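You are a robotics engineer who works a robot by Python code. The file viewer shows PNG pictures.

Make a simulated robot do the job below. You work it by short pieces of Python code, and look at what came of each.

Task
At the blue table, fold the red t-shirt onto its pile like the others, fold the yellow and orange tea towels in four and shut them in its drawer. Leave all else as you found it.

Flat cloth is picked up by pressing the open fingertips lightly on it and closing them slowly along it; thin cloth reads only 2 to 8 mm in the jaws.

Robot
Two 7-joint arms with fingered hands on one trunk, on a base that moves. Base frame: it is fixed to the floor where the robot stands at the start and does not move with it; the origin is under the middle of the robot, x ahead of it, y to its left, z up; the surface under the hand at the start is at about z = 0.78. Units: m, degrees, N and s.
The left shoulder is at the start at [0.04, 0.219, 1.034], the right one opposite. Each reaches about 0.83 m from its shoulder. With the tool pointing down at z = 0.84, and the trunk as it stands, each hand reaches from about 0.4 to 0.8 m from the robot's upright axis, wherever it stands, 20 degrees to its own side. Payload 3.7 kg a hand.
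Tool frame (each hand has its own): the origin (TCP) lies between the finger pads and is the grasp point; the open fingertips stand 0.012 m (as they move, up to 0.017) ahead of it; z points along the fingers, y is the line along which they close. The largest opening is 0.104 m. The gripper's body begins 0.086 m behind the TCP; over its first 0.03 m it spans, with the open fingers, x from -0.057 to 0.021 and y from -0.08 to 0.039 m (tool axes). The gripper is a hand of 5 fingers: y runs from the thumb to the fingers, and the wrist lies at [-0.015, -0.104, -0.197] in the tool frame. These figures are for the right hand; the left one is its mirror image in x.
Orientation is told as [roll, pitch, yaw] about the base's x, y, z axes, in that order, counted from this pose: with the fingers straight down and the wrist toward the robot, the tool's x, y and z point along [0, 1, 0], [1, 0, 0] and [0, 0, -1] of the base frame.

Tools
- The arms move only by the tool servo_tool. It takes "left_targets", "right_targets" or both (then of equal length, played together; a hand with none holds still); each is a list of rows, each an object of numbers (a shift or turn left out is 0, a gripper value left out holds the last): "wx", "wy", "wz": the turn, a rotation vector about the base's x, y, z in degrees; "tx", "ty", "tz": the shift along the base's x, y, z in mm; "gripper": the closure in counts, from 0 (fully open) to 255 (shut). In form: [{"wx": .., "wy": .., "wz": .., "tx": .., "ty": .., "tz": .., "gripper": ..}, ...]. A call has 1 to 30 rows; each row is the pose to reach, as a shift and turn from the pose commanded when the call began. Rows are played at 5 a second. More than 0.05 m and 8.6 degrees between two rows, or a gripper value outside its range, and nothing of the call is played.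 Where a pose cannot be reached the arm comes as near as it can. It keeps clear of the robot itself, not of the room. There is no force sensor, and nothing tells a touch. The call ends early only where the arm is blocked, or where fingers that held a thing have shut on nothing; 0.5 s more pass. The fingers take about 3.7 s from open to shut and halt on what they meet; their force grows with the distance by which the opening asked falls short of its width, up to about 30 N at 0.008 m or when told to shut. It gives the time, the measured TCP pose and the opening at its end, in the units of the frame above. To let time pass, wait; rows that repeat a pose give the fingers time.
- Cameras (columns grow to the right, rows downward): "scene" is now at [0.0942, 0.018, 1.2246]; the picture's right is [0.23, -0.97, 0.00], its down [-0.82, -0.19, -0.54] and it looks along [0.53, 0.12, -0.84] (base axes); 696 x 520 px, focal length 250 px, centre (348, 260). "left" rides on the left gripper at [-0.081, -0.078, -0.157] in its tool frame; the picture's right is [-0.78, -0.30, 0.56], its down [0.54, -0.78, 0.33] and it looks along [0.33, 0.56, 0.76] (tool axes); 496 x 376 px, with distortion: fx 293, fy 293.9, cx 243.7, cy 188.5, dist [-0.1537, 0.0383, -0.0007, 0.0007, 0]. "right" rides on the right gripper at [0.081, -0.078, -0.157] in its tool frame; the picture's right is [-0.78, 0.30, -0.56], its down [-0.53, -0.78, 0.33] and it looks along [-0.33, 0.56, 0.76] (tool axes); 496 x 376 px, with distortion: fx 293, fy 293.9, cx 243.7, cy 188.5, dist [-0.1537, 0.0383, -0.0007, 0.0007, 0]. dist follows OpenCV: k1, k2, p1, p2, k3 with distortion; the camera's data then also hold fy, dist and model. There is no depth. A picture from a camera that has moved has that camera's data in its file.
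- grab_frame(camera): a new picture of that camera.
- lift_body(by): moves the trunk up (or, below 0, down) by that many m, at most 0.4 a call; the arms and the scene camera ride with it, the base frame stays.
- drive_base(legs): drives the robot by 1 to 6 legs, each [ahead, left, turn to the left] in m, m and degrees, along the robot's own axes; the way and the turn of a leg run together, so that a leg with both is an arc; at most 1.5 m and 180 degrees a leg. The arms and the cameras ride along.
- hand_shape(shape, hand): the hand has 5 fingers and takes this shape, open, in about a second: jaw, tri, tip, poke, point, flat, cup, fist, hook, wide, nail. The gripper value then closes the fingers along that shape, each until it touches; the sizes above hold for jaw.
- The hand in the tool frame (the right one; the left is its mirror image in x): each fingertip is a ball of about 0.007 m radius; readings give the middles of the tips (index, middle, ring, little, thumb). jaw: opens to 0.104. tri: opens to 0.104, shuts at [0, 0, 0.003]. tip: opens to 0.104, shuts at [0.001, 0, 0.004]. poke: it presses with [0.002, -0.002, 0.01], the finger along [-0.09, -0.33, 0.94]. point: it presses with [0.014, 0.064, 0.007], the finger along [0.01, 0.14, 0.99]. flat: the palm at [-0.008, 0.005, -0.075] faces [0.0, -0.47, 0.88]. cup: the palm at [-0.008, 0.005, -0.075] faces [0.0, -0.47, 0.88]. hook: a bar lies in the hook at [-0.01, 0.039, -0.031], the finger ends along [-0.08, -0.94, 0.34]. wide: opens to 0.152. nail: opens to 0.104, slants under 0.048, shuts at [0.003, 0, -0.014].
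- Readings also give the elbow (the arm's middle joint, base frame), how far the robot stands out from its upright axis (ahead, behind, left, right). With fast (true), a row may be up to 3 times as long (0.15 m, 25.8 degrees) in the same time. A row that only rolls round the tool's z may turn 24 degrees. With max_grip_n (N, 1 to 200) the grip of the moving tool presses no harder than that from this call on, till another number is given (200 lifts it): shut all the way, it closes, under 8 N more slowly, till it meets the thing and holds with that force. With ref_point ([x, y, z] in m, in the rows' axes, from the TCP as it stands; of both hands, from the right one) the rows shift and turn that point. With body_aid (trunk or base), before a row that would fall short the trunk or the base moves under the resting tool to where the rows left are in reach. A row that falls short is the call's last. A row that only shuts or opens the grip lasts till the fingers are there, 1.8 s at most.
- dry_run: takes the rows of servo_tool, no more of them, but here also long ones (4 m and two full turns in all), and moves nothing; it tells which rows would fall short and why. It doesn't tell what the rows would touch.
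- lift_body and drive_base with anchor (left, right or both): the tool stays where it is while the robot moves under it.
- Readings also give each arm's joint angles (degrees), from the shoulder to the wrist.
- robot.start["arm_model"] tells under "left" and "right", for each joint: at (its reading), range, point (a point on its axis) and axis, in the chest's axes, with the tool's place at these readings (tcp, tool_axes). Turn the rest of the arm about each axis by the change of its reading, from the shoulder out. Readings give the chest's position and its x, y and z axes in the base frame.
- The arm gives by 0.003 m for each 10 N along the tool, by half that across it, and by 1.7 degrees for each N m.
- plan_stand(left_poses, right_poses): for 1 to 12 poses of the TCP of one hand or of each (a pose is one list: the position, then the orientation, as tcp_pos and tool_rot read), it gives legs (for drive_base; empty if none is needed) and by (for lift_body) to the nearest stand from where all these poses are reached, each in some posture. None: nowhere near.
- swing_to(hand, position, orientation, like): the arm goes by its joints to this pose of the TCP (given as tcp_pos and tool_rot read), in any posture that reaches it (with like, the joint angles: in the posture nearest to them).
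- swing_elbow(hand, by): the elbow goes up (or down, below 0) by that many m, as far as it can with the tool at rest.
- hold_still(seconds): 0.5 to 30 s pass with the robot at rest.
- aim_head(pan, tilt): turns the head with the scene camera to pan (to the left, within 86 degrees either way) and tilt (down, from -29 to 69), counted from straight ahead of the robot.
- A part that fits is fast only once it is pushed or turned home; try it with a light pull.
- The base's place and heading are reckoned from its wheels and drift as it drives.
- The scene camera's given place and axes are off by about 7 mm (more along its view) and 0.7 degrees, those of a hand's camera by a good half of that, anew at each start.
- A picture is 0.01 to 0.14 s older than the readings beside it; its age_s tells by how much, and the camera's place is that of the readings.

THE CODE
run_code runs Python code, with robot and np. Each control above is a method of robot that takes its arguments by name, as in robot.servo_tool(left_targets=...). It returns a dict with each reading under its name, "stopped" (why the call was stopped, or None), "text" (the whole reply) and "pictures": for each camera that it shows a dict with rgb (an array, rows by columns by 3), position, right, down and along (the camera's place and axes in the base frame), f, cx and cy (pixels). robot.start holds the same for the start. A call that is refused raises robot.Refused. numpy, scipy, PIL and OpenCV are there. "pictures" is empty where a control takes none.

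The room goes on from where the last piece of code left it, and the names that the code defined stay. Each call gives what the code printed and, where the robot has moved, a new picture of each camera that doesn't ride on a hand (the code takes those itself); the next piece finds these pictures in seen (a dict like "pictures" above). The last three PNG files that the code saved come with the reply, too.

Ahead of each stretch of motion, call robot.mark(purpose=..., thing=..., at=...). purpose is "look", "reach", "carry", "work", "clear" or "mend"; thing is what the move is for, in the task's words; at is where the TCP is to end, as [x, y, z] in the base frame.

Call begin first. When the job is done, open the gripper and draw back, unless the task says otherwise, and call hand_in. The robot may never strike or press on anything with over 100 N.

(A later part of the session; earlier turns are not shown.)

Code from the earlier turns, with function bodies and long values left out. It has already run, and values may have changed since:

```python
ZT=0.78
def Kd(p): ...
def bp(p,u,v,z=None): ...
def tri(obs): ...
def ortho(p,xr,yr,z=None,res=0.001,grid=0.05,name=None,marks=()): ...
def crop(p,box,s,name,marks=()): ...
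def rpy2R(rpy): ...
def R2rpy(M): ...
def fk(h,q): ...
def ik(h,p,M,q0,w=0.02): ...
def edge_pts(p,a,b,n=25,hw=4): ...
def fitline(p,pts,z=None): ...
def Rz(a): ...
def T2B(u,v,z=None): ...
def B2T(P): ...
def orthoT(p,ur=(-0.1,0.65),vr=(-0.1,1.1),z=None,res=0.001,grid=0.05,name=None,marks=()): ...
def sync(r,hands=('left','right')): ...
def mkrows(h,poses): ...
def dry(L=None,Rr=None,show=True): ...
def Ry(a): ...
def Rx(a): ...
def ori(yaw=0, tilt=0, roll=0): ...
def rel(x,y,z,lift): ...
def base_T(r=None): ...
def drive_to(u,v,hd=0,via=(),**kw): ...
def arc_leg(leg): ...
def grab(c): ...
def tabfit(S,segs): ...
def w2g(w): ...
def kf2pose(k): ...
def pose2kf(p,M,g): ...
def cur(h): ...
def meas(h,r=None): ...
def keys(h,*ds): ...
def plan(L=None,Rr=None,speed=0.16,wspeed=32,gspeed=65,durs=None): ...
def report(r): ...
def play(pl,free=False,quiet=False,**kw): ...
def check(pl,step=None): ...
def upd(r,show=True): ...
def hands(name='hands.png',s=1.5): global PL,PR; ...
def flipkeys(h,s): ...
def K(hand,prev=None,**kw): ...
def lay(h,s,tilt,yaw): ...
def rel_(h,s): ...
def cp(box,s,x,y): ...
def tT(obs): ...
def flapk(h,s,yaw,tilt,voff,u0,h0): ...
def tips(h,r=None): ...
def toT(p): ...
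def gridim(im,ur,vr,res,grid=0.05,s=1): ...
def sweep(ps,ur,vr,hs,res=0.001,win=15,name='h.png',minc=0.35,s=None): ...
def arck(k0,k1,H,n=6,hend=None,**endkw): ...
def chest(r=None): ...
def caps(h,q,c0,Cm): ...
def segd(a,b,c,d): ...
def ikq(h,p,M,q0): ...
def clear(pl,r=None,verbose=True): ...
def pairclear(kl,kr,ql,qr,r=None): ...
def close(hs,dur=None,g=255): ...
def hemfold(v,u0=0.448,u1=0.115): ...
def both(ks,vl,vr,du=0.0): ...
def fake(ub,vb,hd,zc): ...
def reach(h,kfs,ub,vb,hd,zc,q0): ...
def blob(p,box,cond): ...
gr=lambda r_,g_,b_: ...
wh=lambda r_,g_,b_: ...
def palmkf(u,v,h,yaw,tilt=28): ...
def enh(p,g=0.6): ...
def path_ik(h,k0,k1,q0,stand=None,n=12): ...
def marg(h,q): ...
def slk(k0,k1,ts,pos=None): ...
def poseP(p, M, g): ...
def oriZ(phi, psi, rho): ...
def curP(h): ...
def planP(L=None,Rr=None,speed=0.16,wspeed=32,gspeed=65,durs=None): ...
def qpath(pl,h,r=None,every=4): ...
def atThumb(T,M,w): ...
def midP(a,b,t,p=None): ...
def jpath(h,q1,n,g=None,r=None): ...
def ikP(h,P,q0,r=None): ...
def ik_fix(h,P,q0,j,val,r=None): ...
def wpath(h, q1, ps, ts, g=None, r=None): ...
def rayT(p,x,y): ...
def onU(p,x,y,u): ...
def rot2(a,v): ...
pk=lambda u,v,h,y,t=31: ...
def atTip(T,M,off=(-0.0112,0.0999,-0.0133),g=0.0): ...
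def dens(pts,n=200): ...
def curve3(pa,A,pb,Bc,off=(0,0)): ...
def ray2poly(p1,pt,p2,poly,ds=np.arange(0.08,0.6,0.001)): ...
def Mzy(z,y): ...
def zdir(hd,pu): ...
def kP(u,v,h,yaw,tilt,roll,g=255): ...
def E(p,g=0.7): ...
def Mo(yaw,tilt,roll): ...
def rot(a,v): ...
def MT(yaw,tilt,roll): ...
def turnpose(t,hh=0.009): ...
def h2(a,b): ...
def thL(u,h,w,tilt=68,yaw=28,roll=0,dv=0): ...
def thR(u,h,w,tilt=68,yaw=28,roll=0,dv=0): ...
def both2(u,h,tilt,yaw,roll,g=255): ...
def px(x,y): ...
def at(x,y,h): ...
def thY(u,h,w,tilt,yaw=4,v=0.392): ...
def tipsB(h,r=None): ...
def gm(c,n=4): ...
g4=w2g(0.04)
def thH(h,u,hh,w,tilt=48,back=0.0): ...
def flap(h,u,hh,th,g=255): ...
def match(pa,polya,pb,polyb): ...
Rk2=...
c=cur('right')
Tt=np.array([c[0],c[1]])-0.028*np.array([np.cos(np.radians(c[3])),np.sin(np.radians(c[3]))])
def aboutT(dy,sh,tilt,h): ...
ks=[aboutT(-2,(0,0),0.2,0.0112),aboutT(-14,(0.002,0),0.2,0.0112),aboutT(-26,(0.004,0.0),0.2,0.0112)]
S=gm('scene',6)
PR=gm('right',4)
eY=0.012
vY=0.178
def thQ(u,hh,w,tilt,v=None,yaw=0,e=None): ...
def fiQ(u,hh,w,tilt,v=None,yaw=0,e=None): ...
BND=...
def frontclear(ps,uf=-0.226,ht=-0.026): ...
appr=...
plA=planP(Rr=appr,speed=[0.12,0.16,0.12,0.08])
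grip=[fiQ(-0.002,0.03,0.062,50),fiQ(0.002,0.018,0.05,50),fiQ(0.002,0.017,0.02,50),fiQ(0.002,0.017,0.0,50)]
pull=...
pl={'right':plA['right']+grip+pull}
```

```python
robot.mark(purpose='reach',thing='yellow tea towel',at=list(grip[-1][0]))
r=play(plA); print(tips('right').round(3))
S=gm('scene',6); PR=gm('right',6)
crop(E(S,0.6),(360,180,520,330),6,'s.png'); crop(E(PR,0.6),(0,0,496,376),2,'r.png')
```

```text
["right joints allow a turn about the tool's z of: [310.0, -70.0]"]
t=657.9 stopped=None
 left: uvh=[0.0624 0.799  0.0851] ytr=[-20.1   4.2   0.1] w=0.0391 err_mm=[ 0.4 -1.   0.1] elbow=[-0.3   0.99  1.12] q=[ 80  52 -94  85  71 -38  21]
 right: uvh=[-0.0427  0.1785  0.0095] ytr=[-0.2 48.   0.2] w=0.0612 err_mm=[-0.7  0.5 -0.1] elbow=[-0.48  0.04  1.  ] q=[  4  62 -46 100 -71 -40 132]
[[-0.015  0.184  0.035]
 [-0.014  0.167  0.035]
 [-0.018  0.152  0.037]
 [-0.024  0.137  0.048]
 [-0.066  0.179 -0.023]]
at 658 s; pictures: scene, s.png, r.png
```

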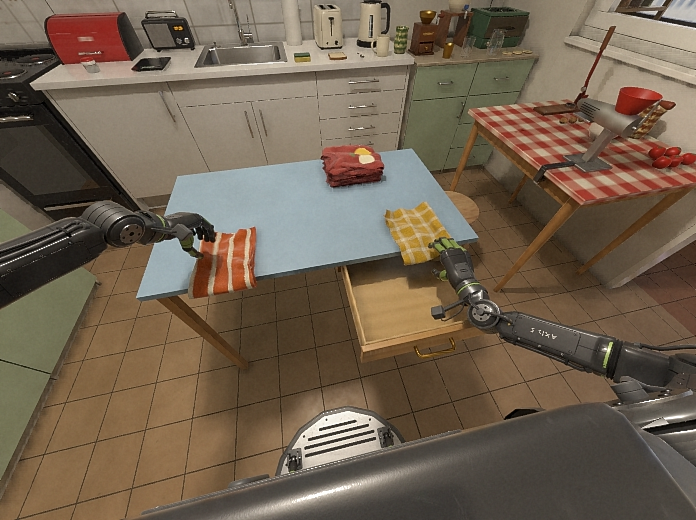

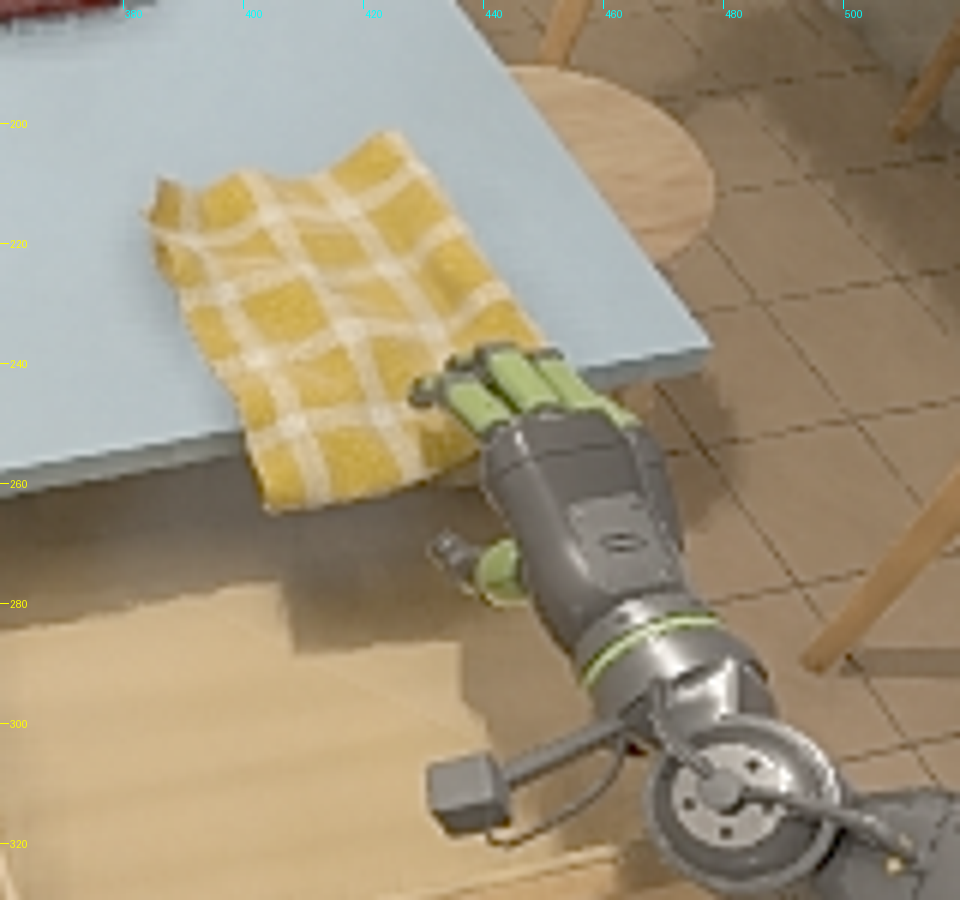

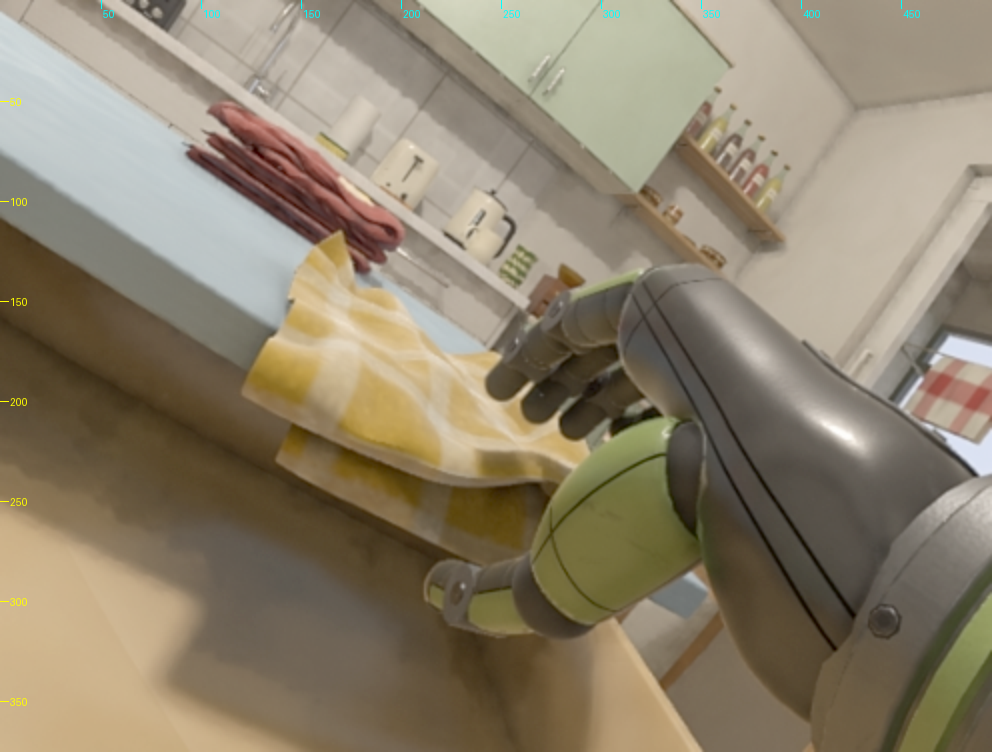

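```python
print('upper NL',tT([(S,403.7,264.5),(PR,122,197)]))
print('upper stripe',tT([(S,412,263.3),(PR,161,219)]),tT([(S,429,259.5),(PR,228,241)]))
for px in [(138,230),(175,251),(208,266),(240,280)]:
    print(px,[onU(PR,*px,u).tolist() for u in (-0.04,-0.03,-0.02,-0.01)])
print('cam',B2T(PR['position'])-[0,0,ZT])
print('slab top',[B2T(bp(PR,x,y)).round(3) for x,y in [(0,76),(60,115),(135,160)]],'low',[B2T(bp(PR,x,y,ZT-0.022)).round(3) for x,y in [(0,107),(60,145),(122,184)]])
crop(E(PR,0.5),(100,130,300,330),5,'r.png')
```

```text
upper NL (array([-0.0401,  0.2605, -0.0117]), array([0.0036, 0.0036]))
upper stripe (array([-0.0428,  0.2351, -0.0098]), array([0.0042, 0.0042])) (array([-0.0506,  0.1919,  0.0039]), array([0.0008, 0.0008]))
(138, 230) [[-0.04, 0.239, -0.023], [-0.03, 0.237, -0.027], [-0.02, 0.236, -0.032], [-0.01, 0.235, -0.036]]
(175, 251) [[-0.04, 0.212, -0.023], [-0.03, 0.209, -0.027], [-0.02, 0.206, -0.032], [-0.01, 0.203, -0.036]]
(208, 266) [[-0.04, 0.187, -0.021], [-0.03, 0.183, -0.025], [-0.02, 0.179, -0.03], [-0.01, 0.174, -0.034]]
(240, 280) [[-0.04, 0.161, -0.019], [-0.03, 0.156, -0.023], [-0.02, 0.15, -0.027], [-0.01, 0.144, -0.032]]
cam [-0.21118276  0.26078451  0.05276421]
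slab top [array([0.004, 0.369, 0.78 ]), array([0.006, 0.323, 0.78 ]), array([0.017, 0.263, 0.78 ])] low [array([0.017, 0.365, 0.758]), array([0.018, 0.316, 0.758]), array([0.018, 0.262, 0.758])]
at 658 s; pictures: r.png
```

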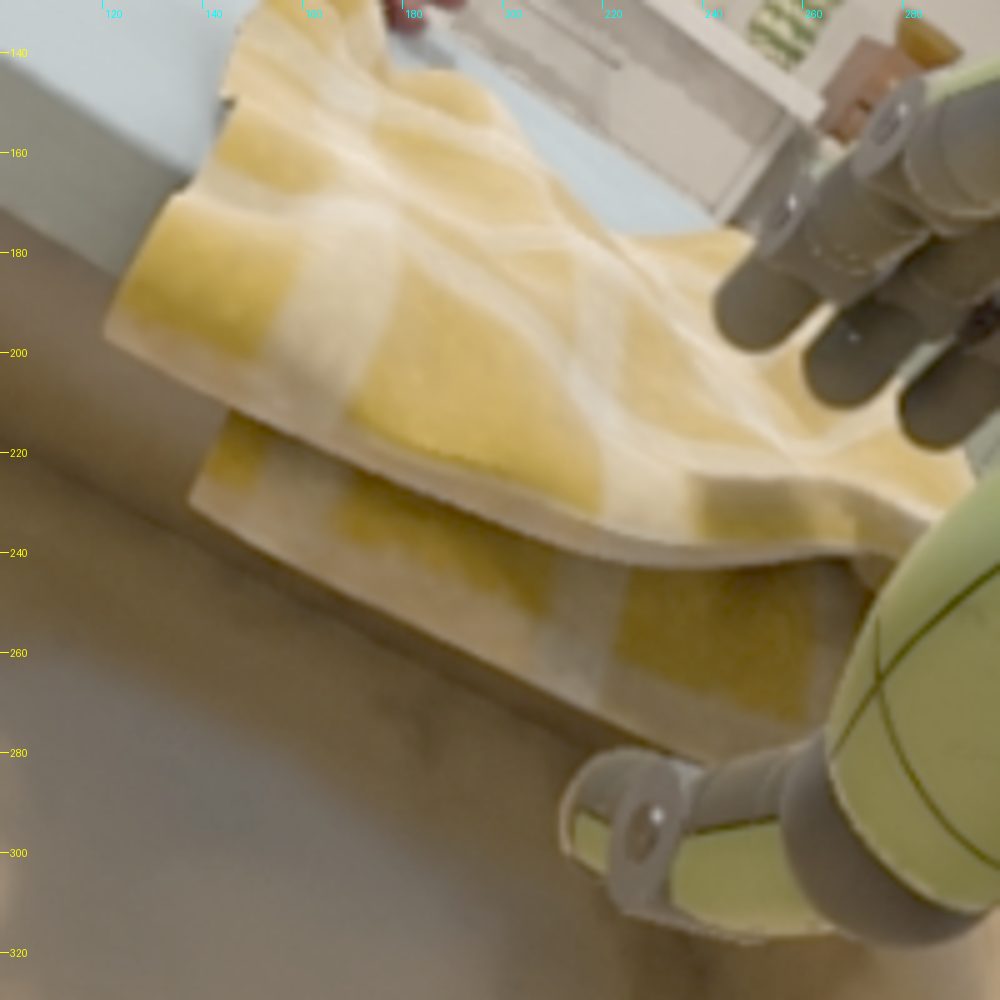

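```python
eY=0.0
grip=[thQ(-0.052,-0.041,0.08,50),thQ(-0.02,-0.038,0.076,50),thQ(-0.016,-0.018,0.045,50),fiQ(0.014,0.0145,0.028,50),fiQ(0.0115,0.017,0.008,50),fiQ(0.010,0.019,0.0,50)]
pl=planP(Rr=grip[:3],speed=[0.06,0.06,0.05])
print(frontclear(pl['right']))
if check(pl): r=play(pl)
print(tips('right').round(3))
PR=gm('right',6); crop(E(PR,0.5),(80,110,320,330),4,'r.png')
```

```text
[0.044, 0.035, 0.029, 0.029, 0.03, 0.033, 0.034, 0.035, 0.036, 0.038, 0.039, 0.039]
12 rows (step 1 ): ['every row is in reach']
["right joints allow a turn about the tool's z of: [310.0, -70.0]"]
t=661.2 stopped=None
 left: uvh=[0.0624 0.799  0.0851] ytr=[-20.1   4.2   0.1] w=0.0391 err_mm=[ 0.4 -1.   0.1] elbow=[-0.3   0.99  1.12] q=[ 80  52 -94  85  70 -38  21]
 right: uvh=[0.0012 0.1783 0.006 ] ytr=[-0.2 50.   0.2] w=0.0438 err_mm=[-0.2  0.3  0.1] elbow=[-0.45  0.06  0.98] q=[ 10  56 -45  91 -76 -35 135]
[[ 0.023  0.184  0.026]
 [ 0.023  0.168  0.025]
 [ 0.021  0.152  0.029]
 [ 0.013  0.136  0.038]
 [-0.016  0.178 -0.018]]
at 661 s; pictures: scene, r.png
```

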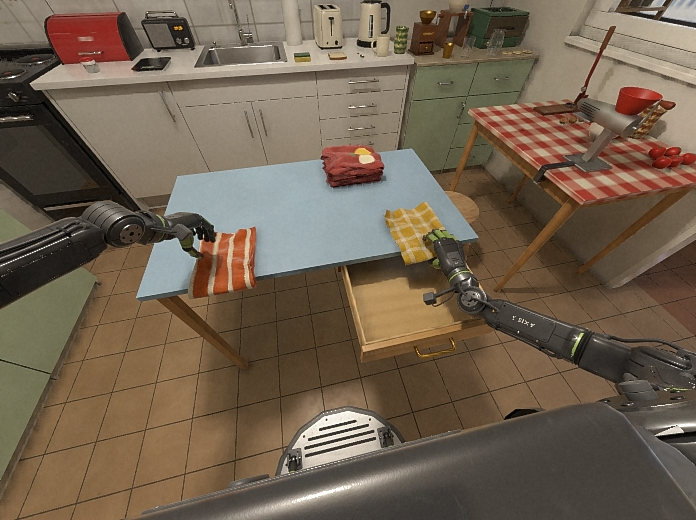

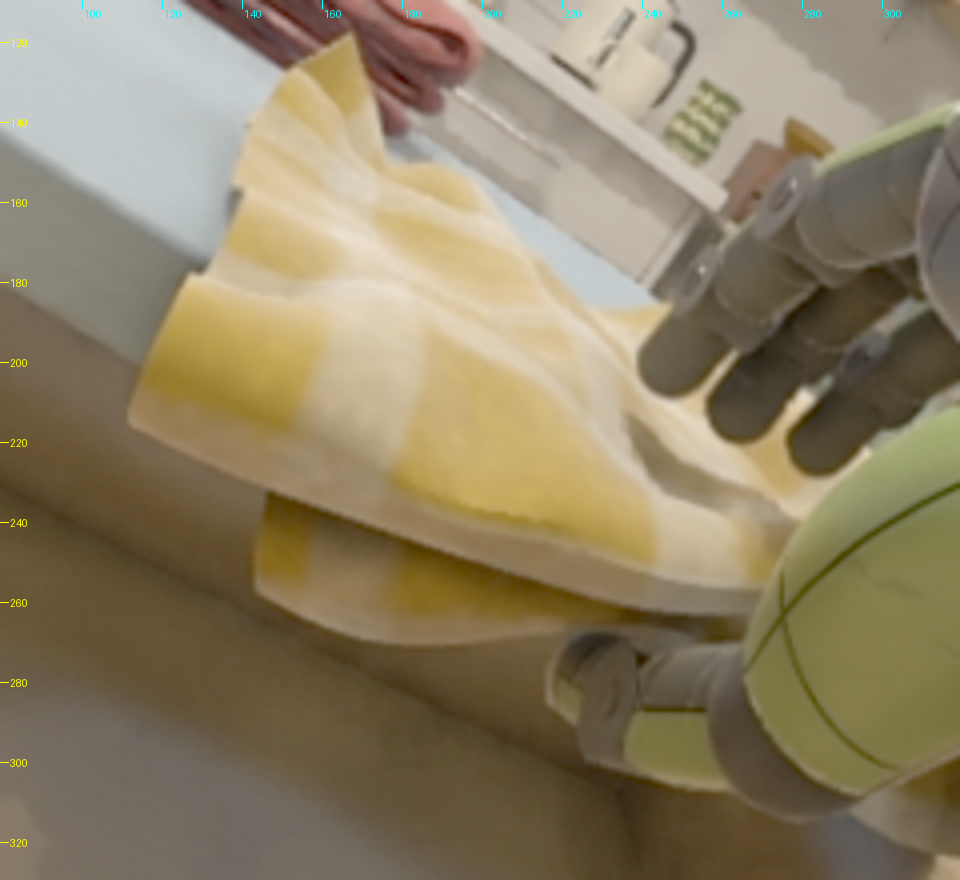

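```python
pl=planP(Rr=grip[3:]+[grip[-1]],durs=[0.7,0.8,0.4,0.2])
r=play(pl)
print(tips('right').round(3), r['right_fingertips'])
S=gm('scene',6); PR=gm('right',6); crop(E(PR,0.5),(60,90,340,350),4,'r.png'); crop(E(S,0.6),(360,180,520,330),6,'s.png')
```

```text
["right joints allow a turn about the tool's z of: [310.0, -70.0]"]
t=664.2 stopped=None
 left: uvh=[0.0624 0.7991 0.0852] ytr=[-20.1   4.2   0.1] w=0.0391 err_mm=[ 0.4 -0.9  0.2] elbow=[-0.3   0.99  1.12] q=[ 80  52 -94  85  70 -38  21]
 right: uvh=[0.0015 0.1792 0.0155] ytr=[-0.2 50.   0.1] w=0.0101 err_mm=[-1.   1.2 -0.7] elbow=[-0.45  0.06  0.98] q=[ 10  57 -44  93 -74 -35 133]
[[ 0.014  0.18   0.024]
 [ 0.012  0.168  0.023]
 [ 0.008  0.152  0.021]
 [-0.001  0.136  0.03 ]
 [-0.     0.179  0.016]] [[0.0008, 0.0141, 0.004], [-0.0111, 0.0127, 0.0034], [-0.0275, 0.0087, 0.001], [-0.0431, 0.0098, -0.0117], [0.0, -0.0005, -0.0019]]
at 664 s; pictures: scene, r.png, s.png
```

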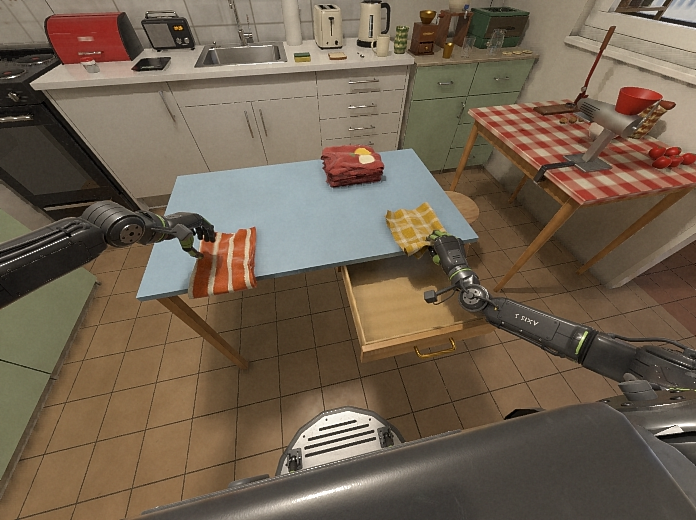

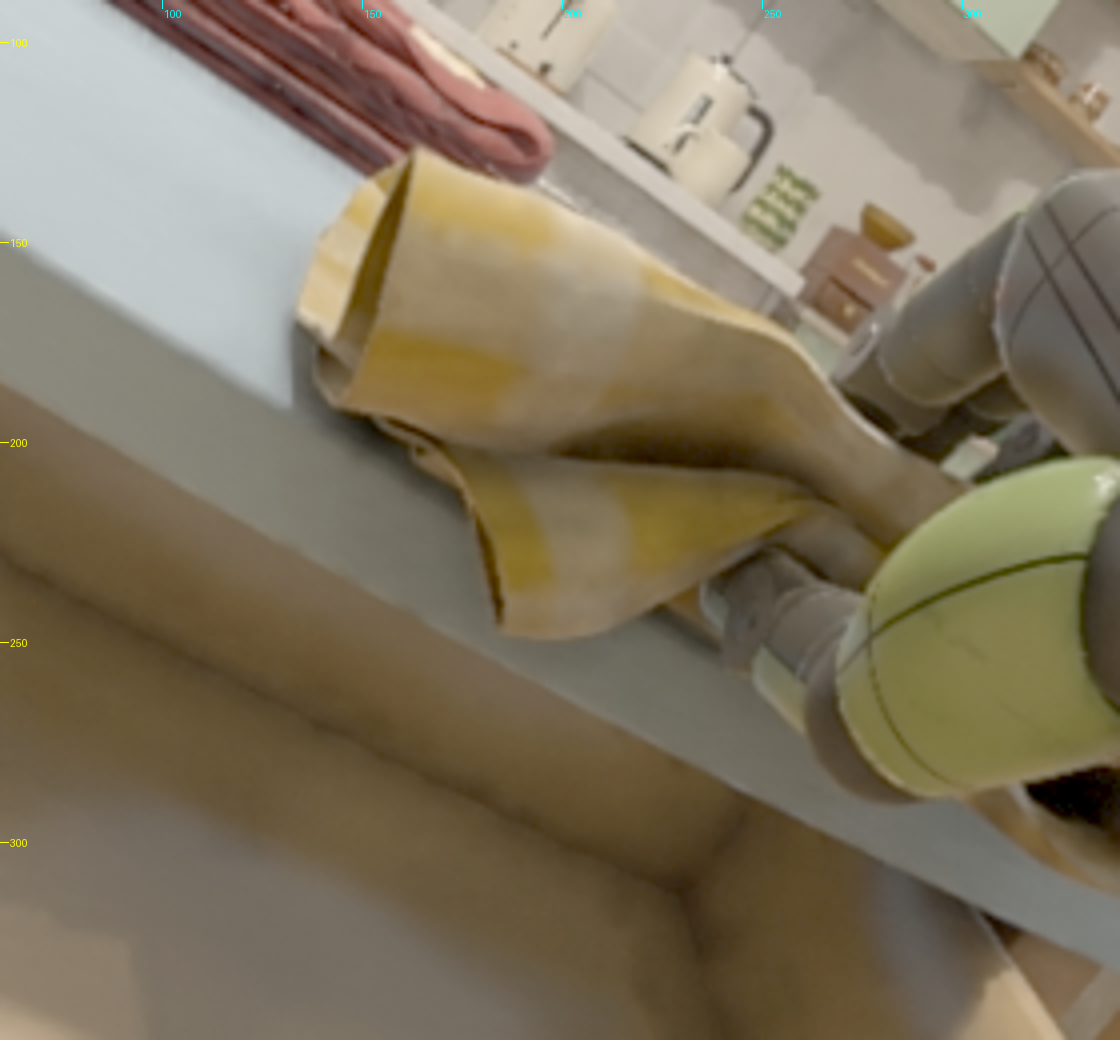

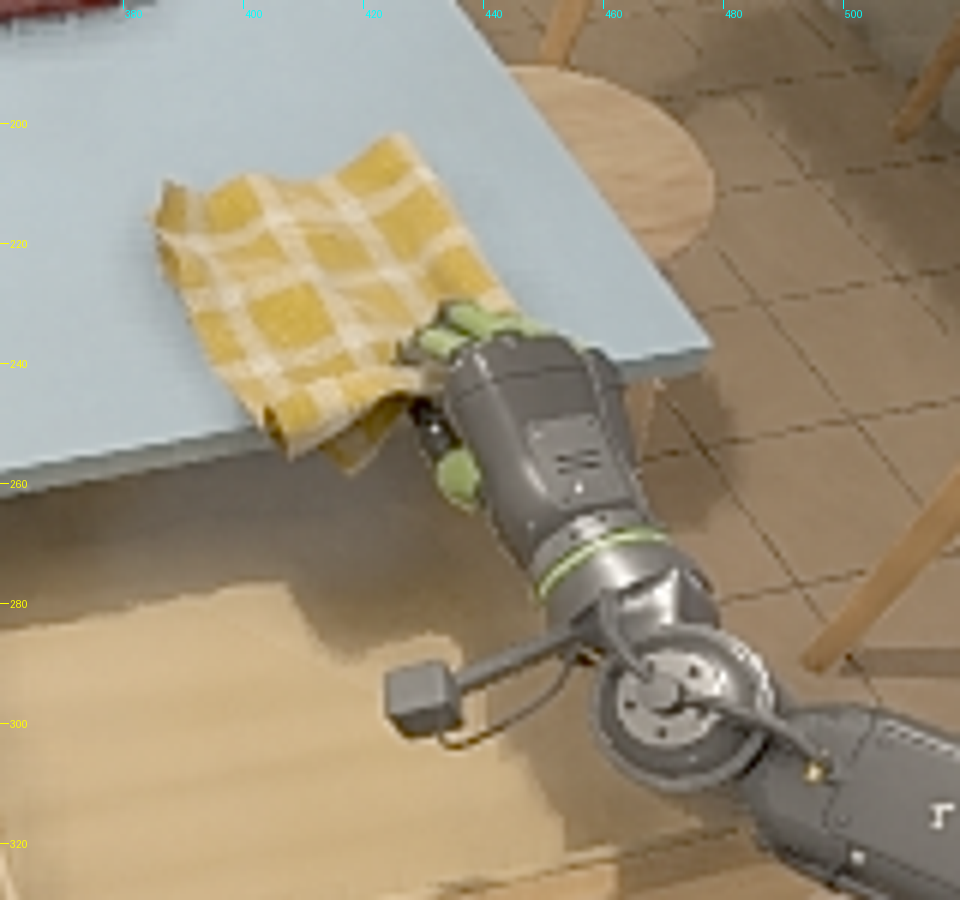

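```python
pull=[kP(u,v,hh,0,tl,0) for u,v,hh,tl in [(-0.035,0.181,0.008,48),(-0.068,0.184,-0.012,42),(-0.092,0.184,-0.038,34)]]
pl=planP(Rr=pull,speed=0.06); print(frontclear(pl['right']))
if check(pl):
    robot.mark(purpose='carry',thing='yellow tea towel',at=list(T2B(-0.123,0.17,ZT-0.087))); r=play(pl)
S=gm('scene',6); PR=gm('right',6); crop(E(PR,0.5),(40,40,380,376),3,'r.png'); crop(E(S,0.6),(360,190,520,340),6,'s.png')
```

```text
[0.048, 0.048, 0.048, 0.048, 0.048, 0.049, 0.047, 0.045, 0.04, 0.037]
10 rows (step 1 ): ['every row is in reach']
["right joints allow a turn about the tool's z of: [180.0, -40.0]"]
t=666.7 stopped=None
 left: uvh=[0.0622 0.7991 0.0851] ytr=[-20.1   4.2   0.1] w=0.0391 err_mm=[ 0.2 -0.9  0.1] elbow=[-0.3   0.99  1.12] q=[ 80  52 -94  85  70 -38  21]
 right: uvh=[-0.0931  0.1852 -0.0382] ytr=[ 0.1 34.  -0.1] w=0.0052 err_mm=[-1.1  1.2 -0.2] elbow=[-0.48  0.03  1.02] q=[  1  66 -49 105 -54 -38 120]
at 667 s; pictures: scene, r.png, s.png
```

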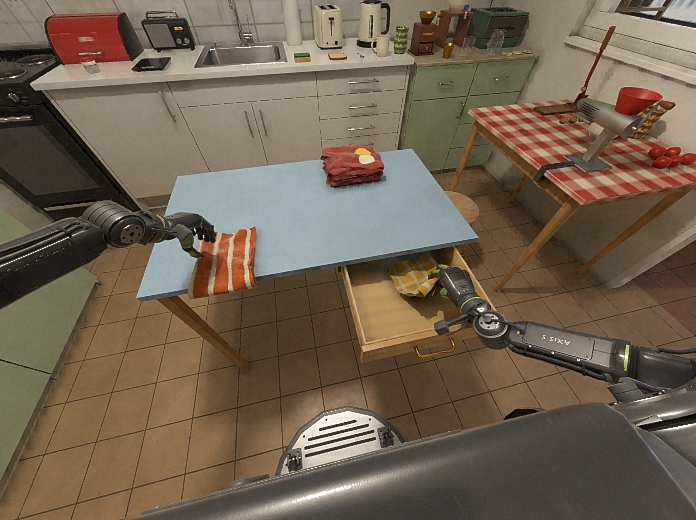

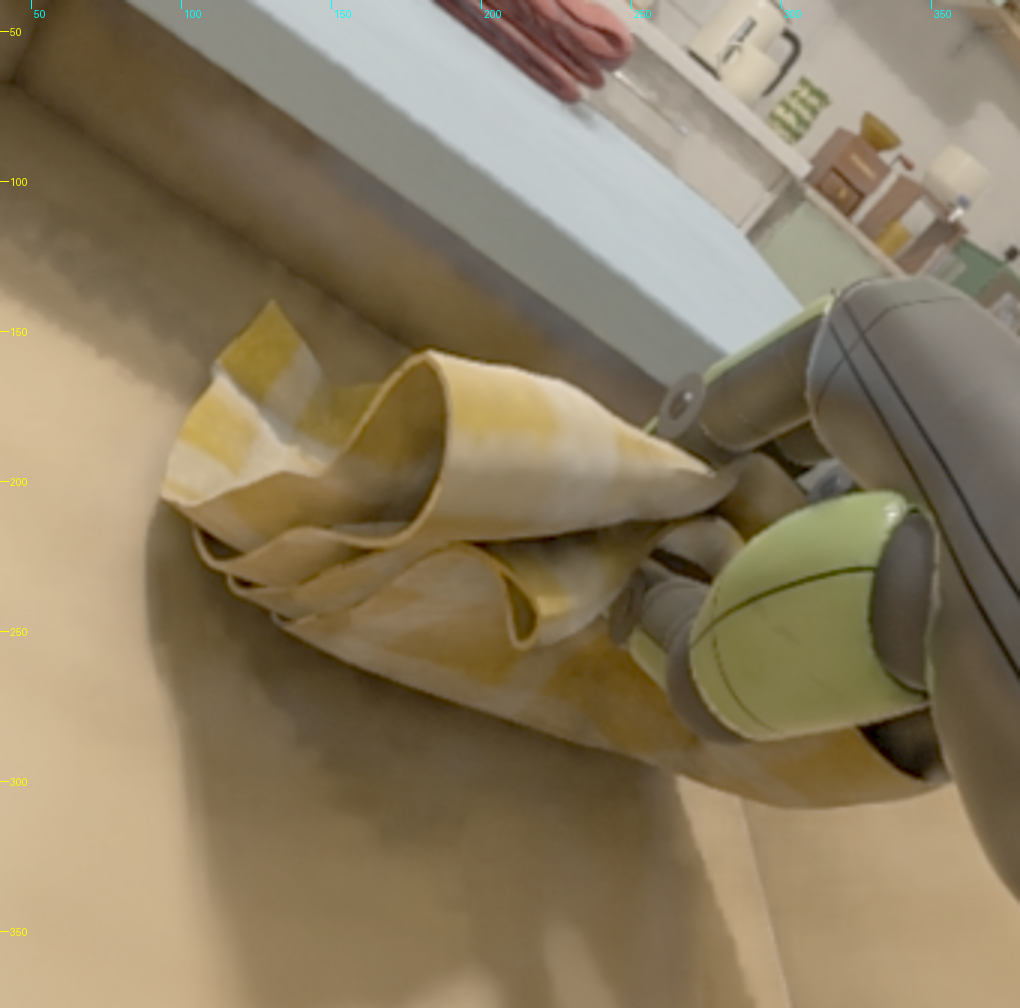

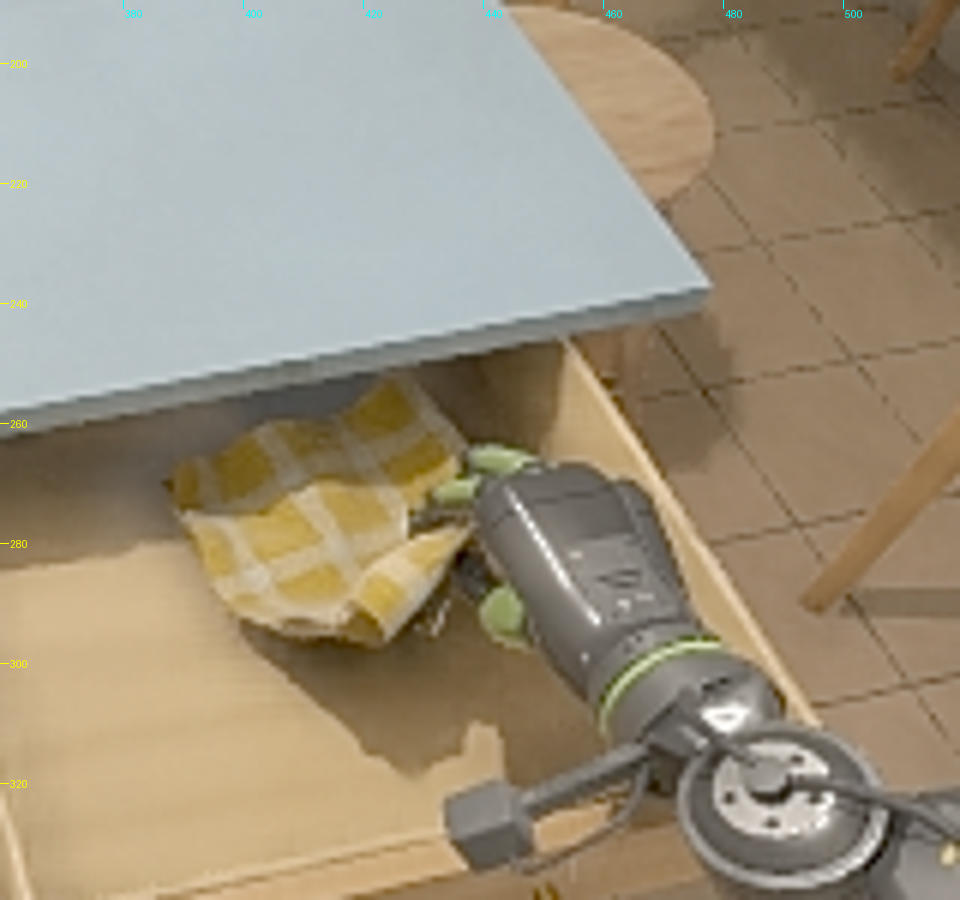

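```python
print('far L',tT([(S,389.5,266),(PR,130,139.5)]))
for nm,px,hh in [('far mid',(408,259.5),-0.10),('far R',(425,252.5),-0.085),('left edge',(390,275),-0.105),('left edge2',(397,290),-0.1)]:
    print(nm,B2T(bp(S,*px,ZT+hh)).round(3))
print('left edge R cam',[B2T(bp(PR,x,y,ZT-0.107)).round(3) for x,y in [(94,204),(106,224),(131,247)]])
print(tips('right').round(3))
for fin in [(-0.128,0.175,-0.088,19),(-0.135,0.175,-0.088,15),(-0.14,0.175,-0.09,10)]:
    p=kP(fin[0],fin[1],fin[2],0,fin[3],0); print(fin,frontclear([p]),frontclear([(p[0],p[1],w2g(0.022))]))
```

```text
far L (array([ 0.0021,  0.2848, -0.0694]), array([0.0014, 0.0014]))
far mid [0.035 0.204 0.68 ]
far R [0.042 0.143 0.695]
left edge [-0.01   0.283  0.675]
left edge2 [-0.073  0.281  0.68 ]
left edge R cam [array([-0.052,  0.278,  0.673]), array([-0.065,  0.262,  0.673]), array([-0.074,  0.238,  0.673])]
[[-0.08   0.193 -0.036]
 [-0.079  0.174 -0.034]
 [-0.089  0.157 -0.036]
 [-0.093  0.142 -0.024]
 [-0.092  0.184 -0.036]]
(-0.128, 0.175, -0.088, 19) [0.007] [0.007]
(-0.135, 0.175, -0.088, 15) [0.01] [0.01]
(-0.14, 0.175, -0.09, 10) [0.012] [0.011]
at 667 s; pictures: none, as the robot has not moved
```

```python
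pull=[kP(u,v,hh,0,tl,0) for u,v,hh,tl in [(-0.112,0.178,-0.058,27),(-0.126,0.172,-0.078,20),(-0.132,0.169,-0.089,16.5)]]
pl=planP(Rr=pull,speed=0.05,wspeed=18); print(frontclear(pl['right']))
if check(pl): r=play(pl)
S=gm('scene',6); PR=gm('right',6); crop(E(PR,0.5),(40,20,380,376),3,'r.png'); crop(E(S,0.6),(360,220,520,360),6,'s.png')
```

```text
[0.034, 0.029, 0.025, 0.02, 0.016, 0.012, 0.008]
7 rows (step 1 ): ['every row is in reach']
["right joints allow a turn about the tool's z of: [160.0, -290.0]"]
t=669.1 stopped=None
 left: uvh=[0.0622 0.7991 0.0851] ytr=[-20.1   4.2   0.1] w=0.0391 err_mm=[ 0.2 -0.9  0.1] elbow=[-0.3   0.99  1.12] q=[ 80  52 -94  85  70 -38  21]
 right: uvh=[-0.1325  0.1696 -0.0886] ytr=[ 0.  16.5 -0. ] w=0.0052 err_mm=[-0.5  0.6  0.4] elbow=[-0.48  0.02  1.04] q=[  7  70 -56 104 -28 -31 103]
at 669 s; pictures: scene, r.png, s.png
```

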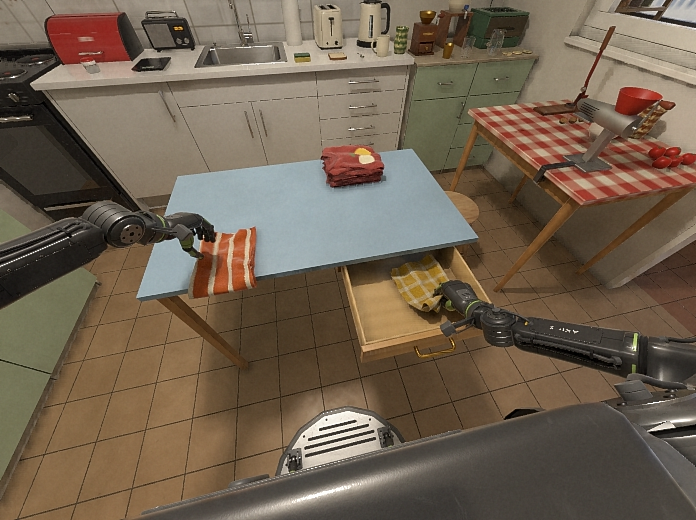

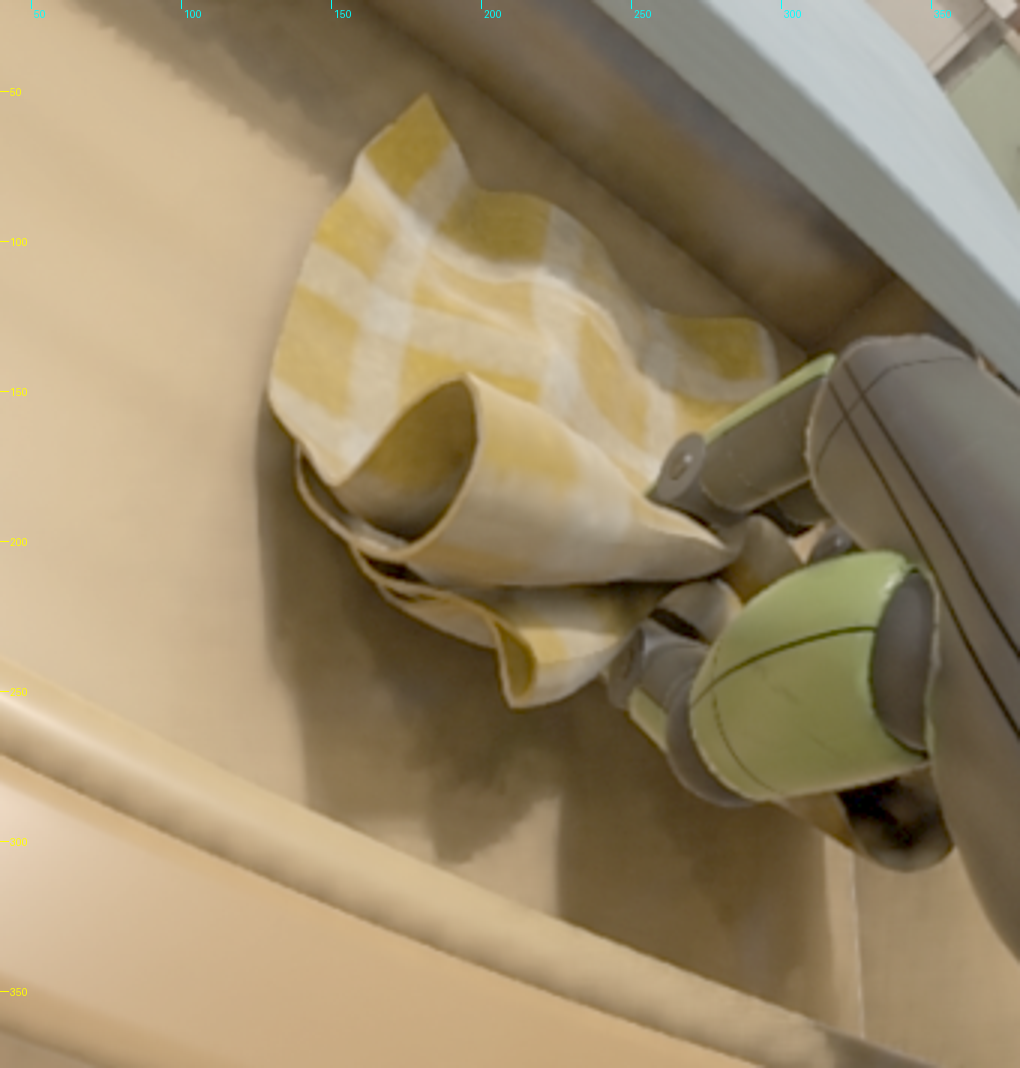

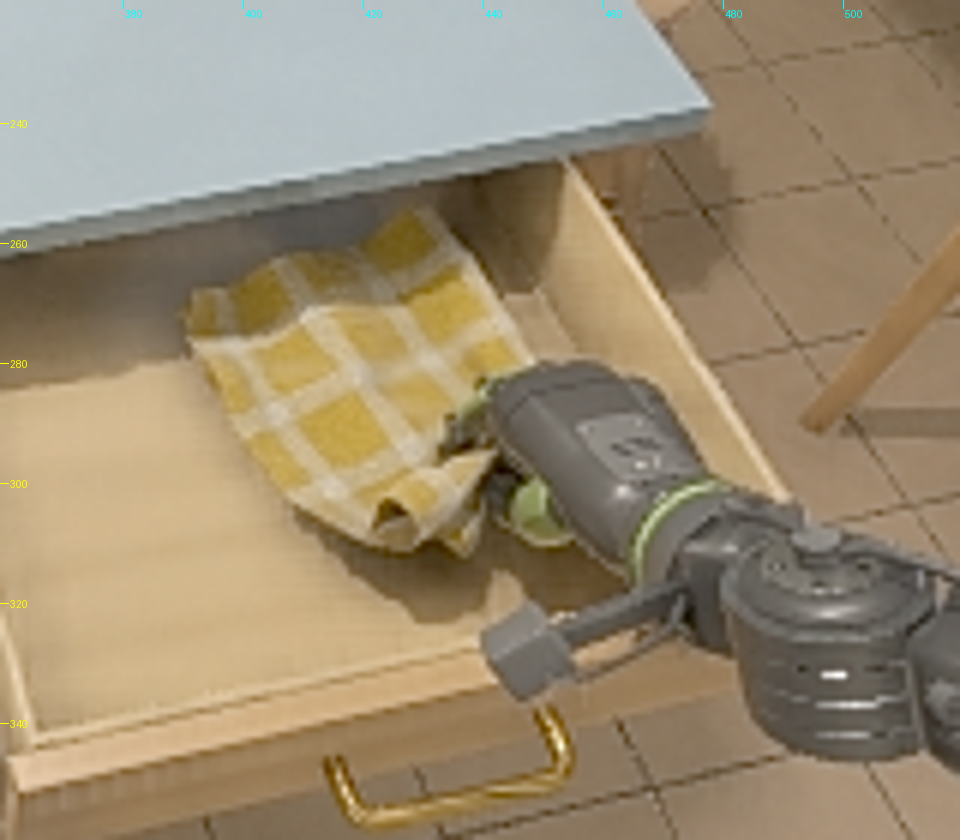

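```python
g2=w2g(0.026)
out=[kP(-0.128,0.169,-0.087,0,16.5,0,w2g(0.018)),kP(-0.131,0.169,-0.068,0,17,0,g2),kP(-0.146,0.17,-0.04,0,20,0,g2),kP(-0.156,0.172,-0.005,0,25,0,w2g(0.032)),kP(-0.145,0.18,0.04,0,32,0,w2g(0.042))]
pl=planP(Rr=out,speed=[0.04,0.05,0.07,0.1,0.12]); print(frontclear(pl['right']))
if check(pl):
    robot.mark(purpose='clear',thing='yellow tea towel',at=list(pl['right'][-1][0])); r=play(pl)
S=gm('scene',6); PR=gm('right',6); crop(E(PR,0.6),(0,0,496,376),2,'r.png'); crop(E(S,0.6),(360,220,520,360),6,'s.png')
```

```text
[0.009, 0.011, 0.012, 0.014, 0.015, 0.014, 0.013, 0.013, 0.017, 0.028, 0.047, 0.062]
12 rows (step 1 ): ['every row is in reach']
["right joints allow a turn about the tool's z of: [120.0, -40.0]"]
t=672.1 stopped=None
 left: uvh=[0.0621 0.7989 0.0851] ytr=[-20.1   4.2   0.1] w=0.0391 err_mm=[ 0.1 -1.1  0.1] elbow=[-0.3   0.99  1.12] q=[ 80  52 -94  85  71 -38  21]
 right: uvh=[-0.1456  0.1803  0.0403] ytr=[-0.2 32.   0.2] w=0.0409 err_mm=[-0.6  0.3  0.3] elbow=[-0.49 -0.    1.12] q=[ -4  86 -50 126 -47 -48 123]
at 672 s; pictures: scene, r.png, s.png
```

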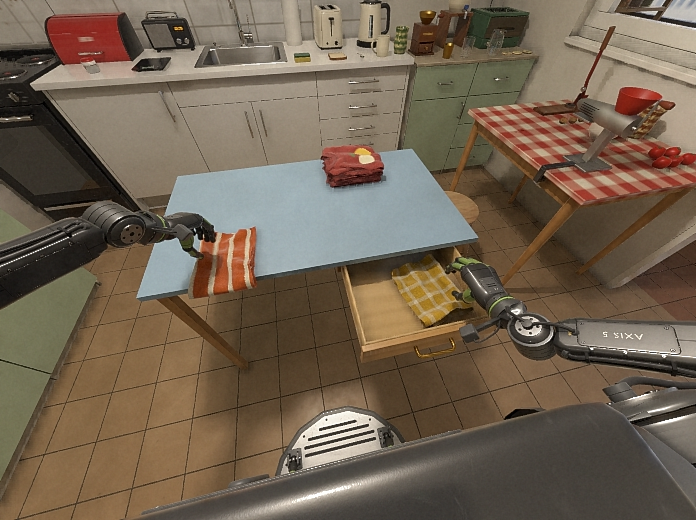

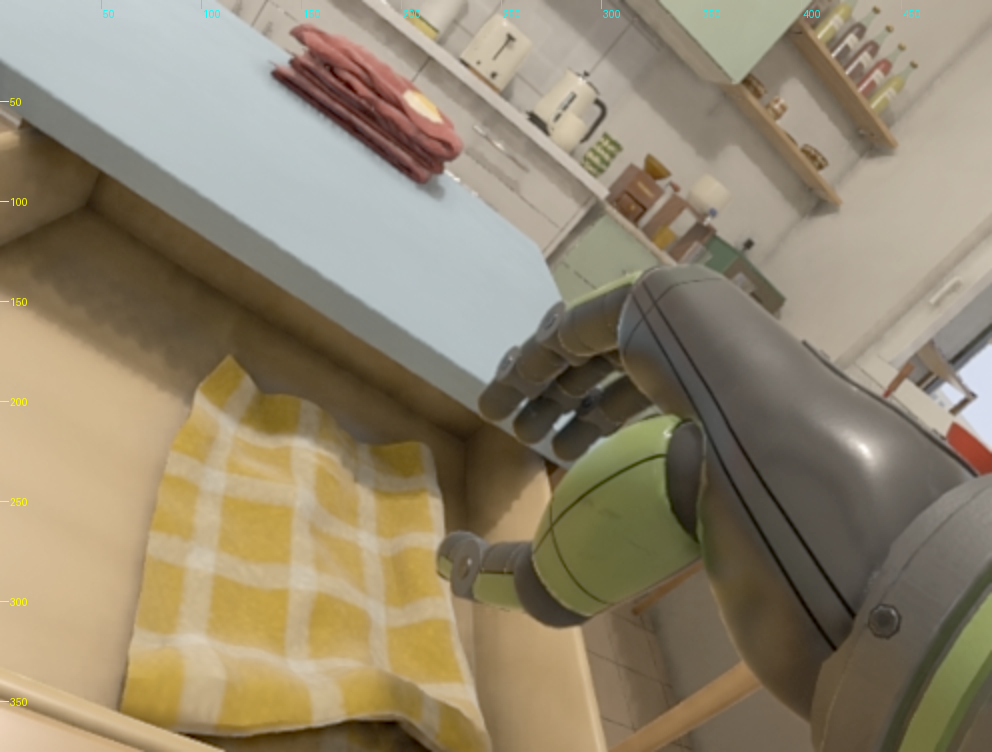

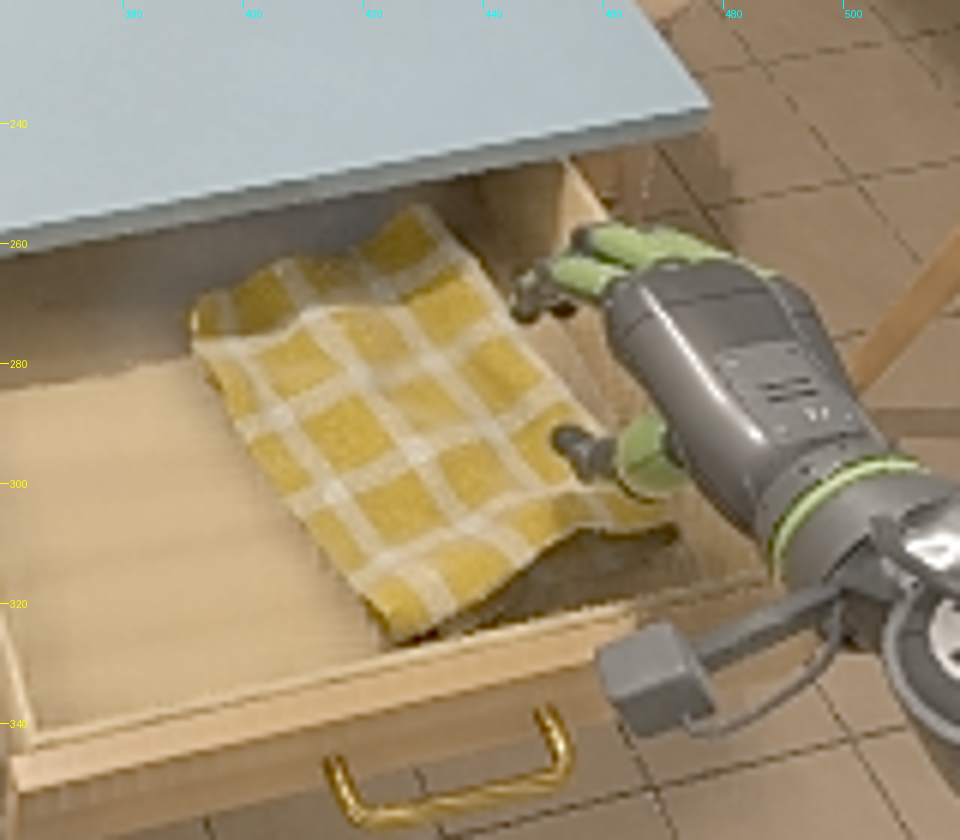

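```python
orthoT(E(S),(-0.3,0.1),(0.03,0.48),ZT-0.102,0.0005,name='o.png')
orthoT(E(PR),(-0.3,0.1),(0.03,0.48),ZT-0.102,0.0005,name='o2.png')
print('NL',tT([(S,424.5,326),(PR,62,354)]),'lip top',tT([(S,457,307.5),(PR,192,360)]),'far L',tT([(S,392,269),(PR,115,176.5)]),'far R',tT([(S,429,254),(PR,212,221)]))
print('x',tT([(S,415.5,301.5),(PR,100,282)]),tT([(S,428.5,295),(PR,148,296)]))
PL=gm('left',4); orthoT(E(PL),(-0.1,0.25),(0.62,0.95),ZT+0.008,0.0005,name='l.png')
```

```text
NL (array([-0.1976,  0.2425, -0.0907]), array([0.0086, 0.0086])) lip top (array([-0.2037,  0.178 , -0.0131]), array([0.002, 0.002])) far L (array([-0.0114,  0.2788, -0.0644]), array([0.0053, 0.0053])) far R (array([ 0.0135,  0.1469, -0.0582]), array([0.0009, 0.0009]))
x (array([-0.1237,  0.2389, -0.091 ]), array([0.0048, 0.0048])) (array([-0.1143,  0.1939, -0.088 ]), array([0.0033, 0.0033]))
at 672 s; pictures: o.png, o2.png, l.png
```

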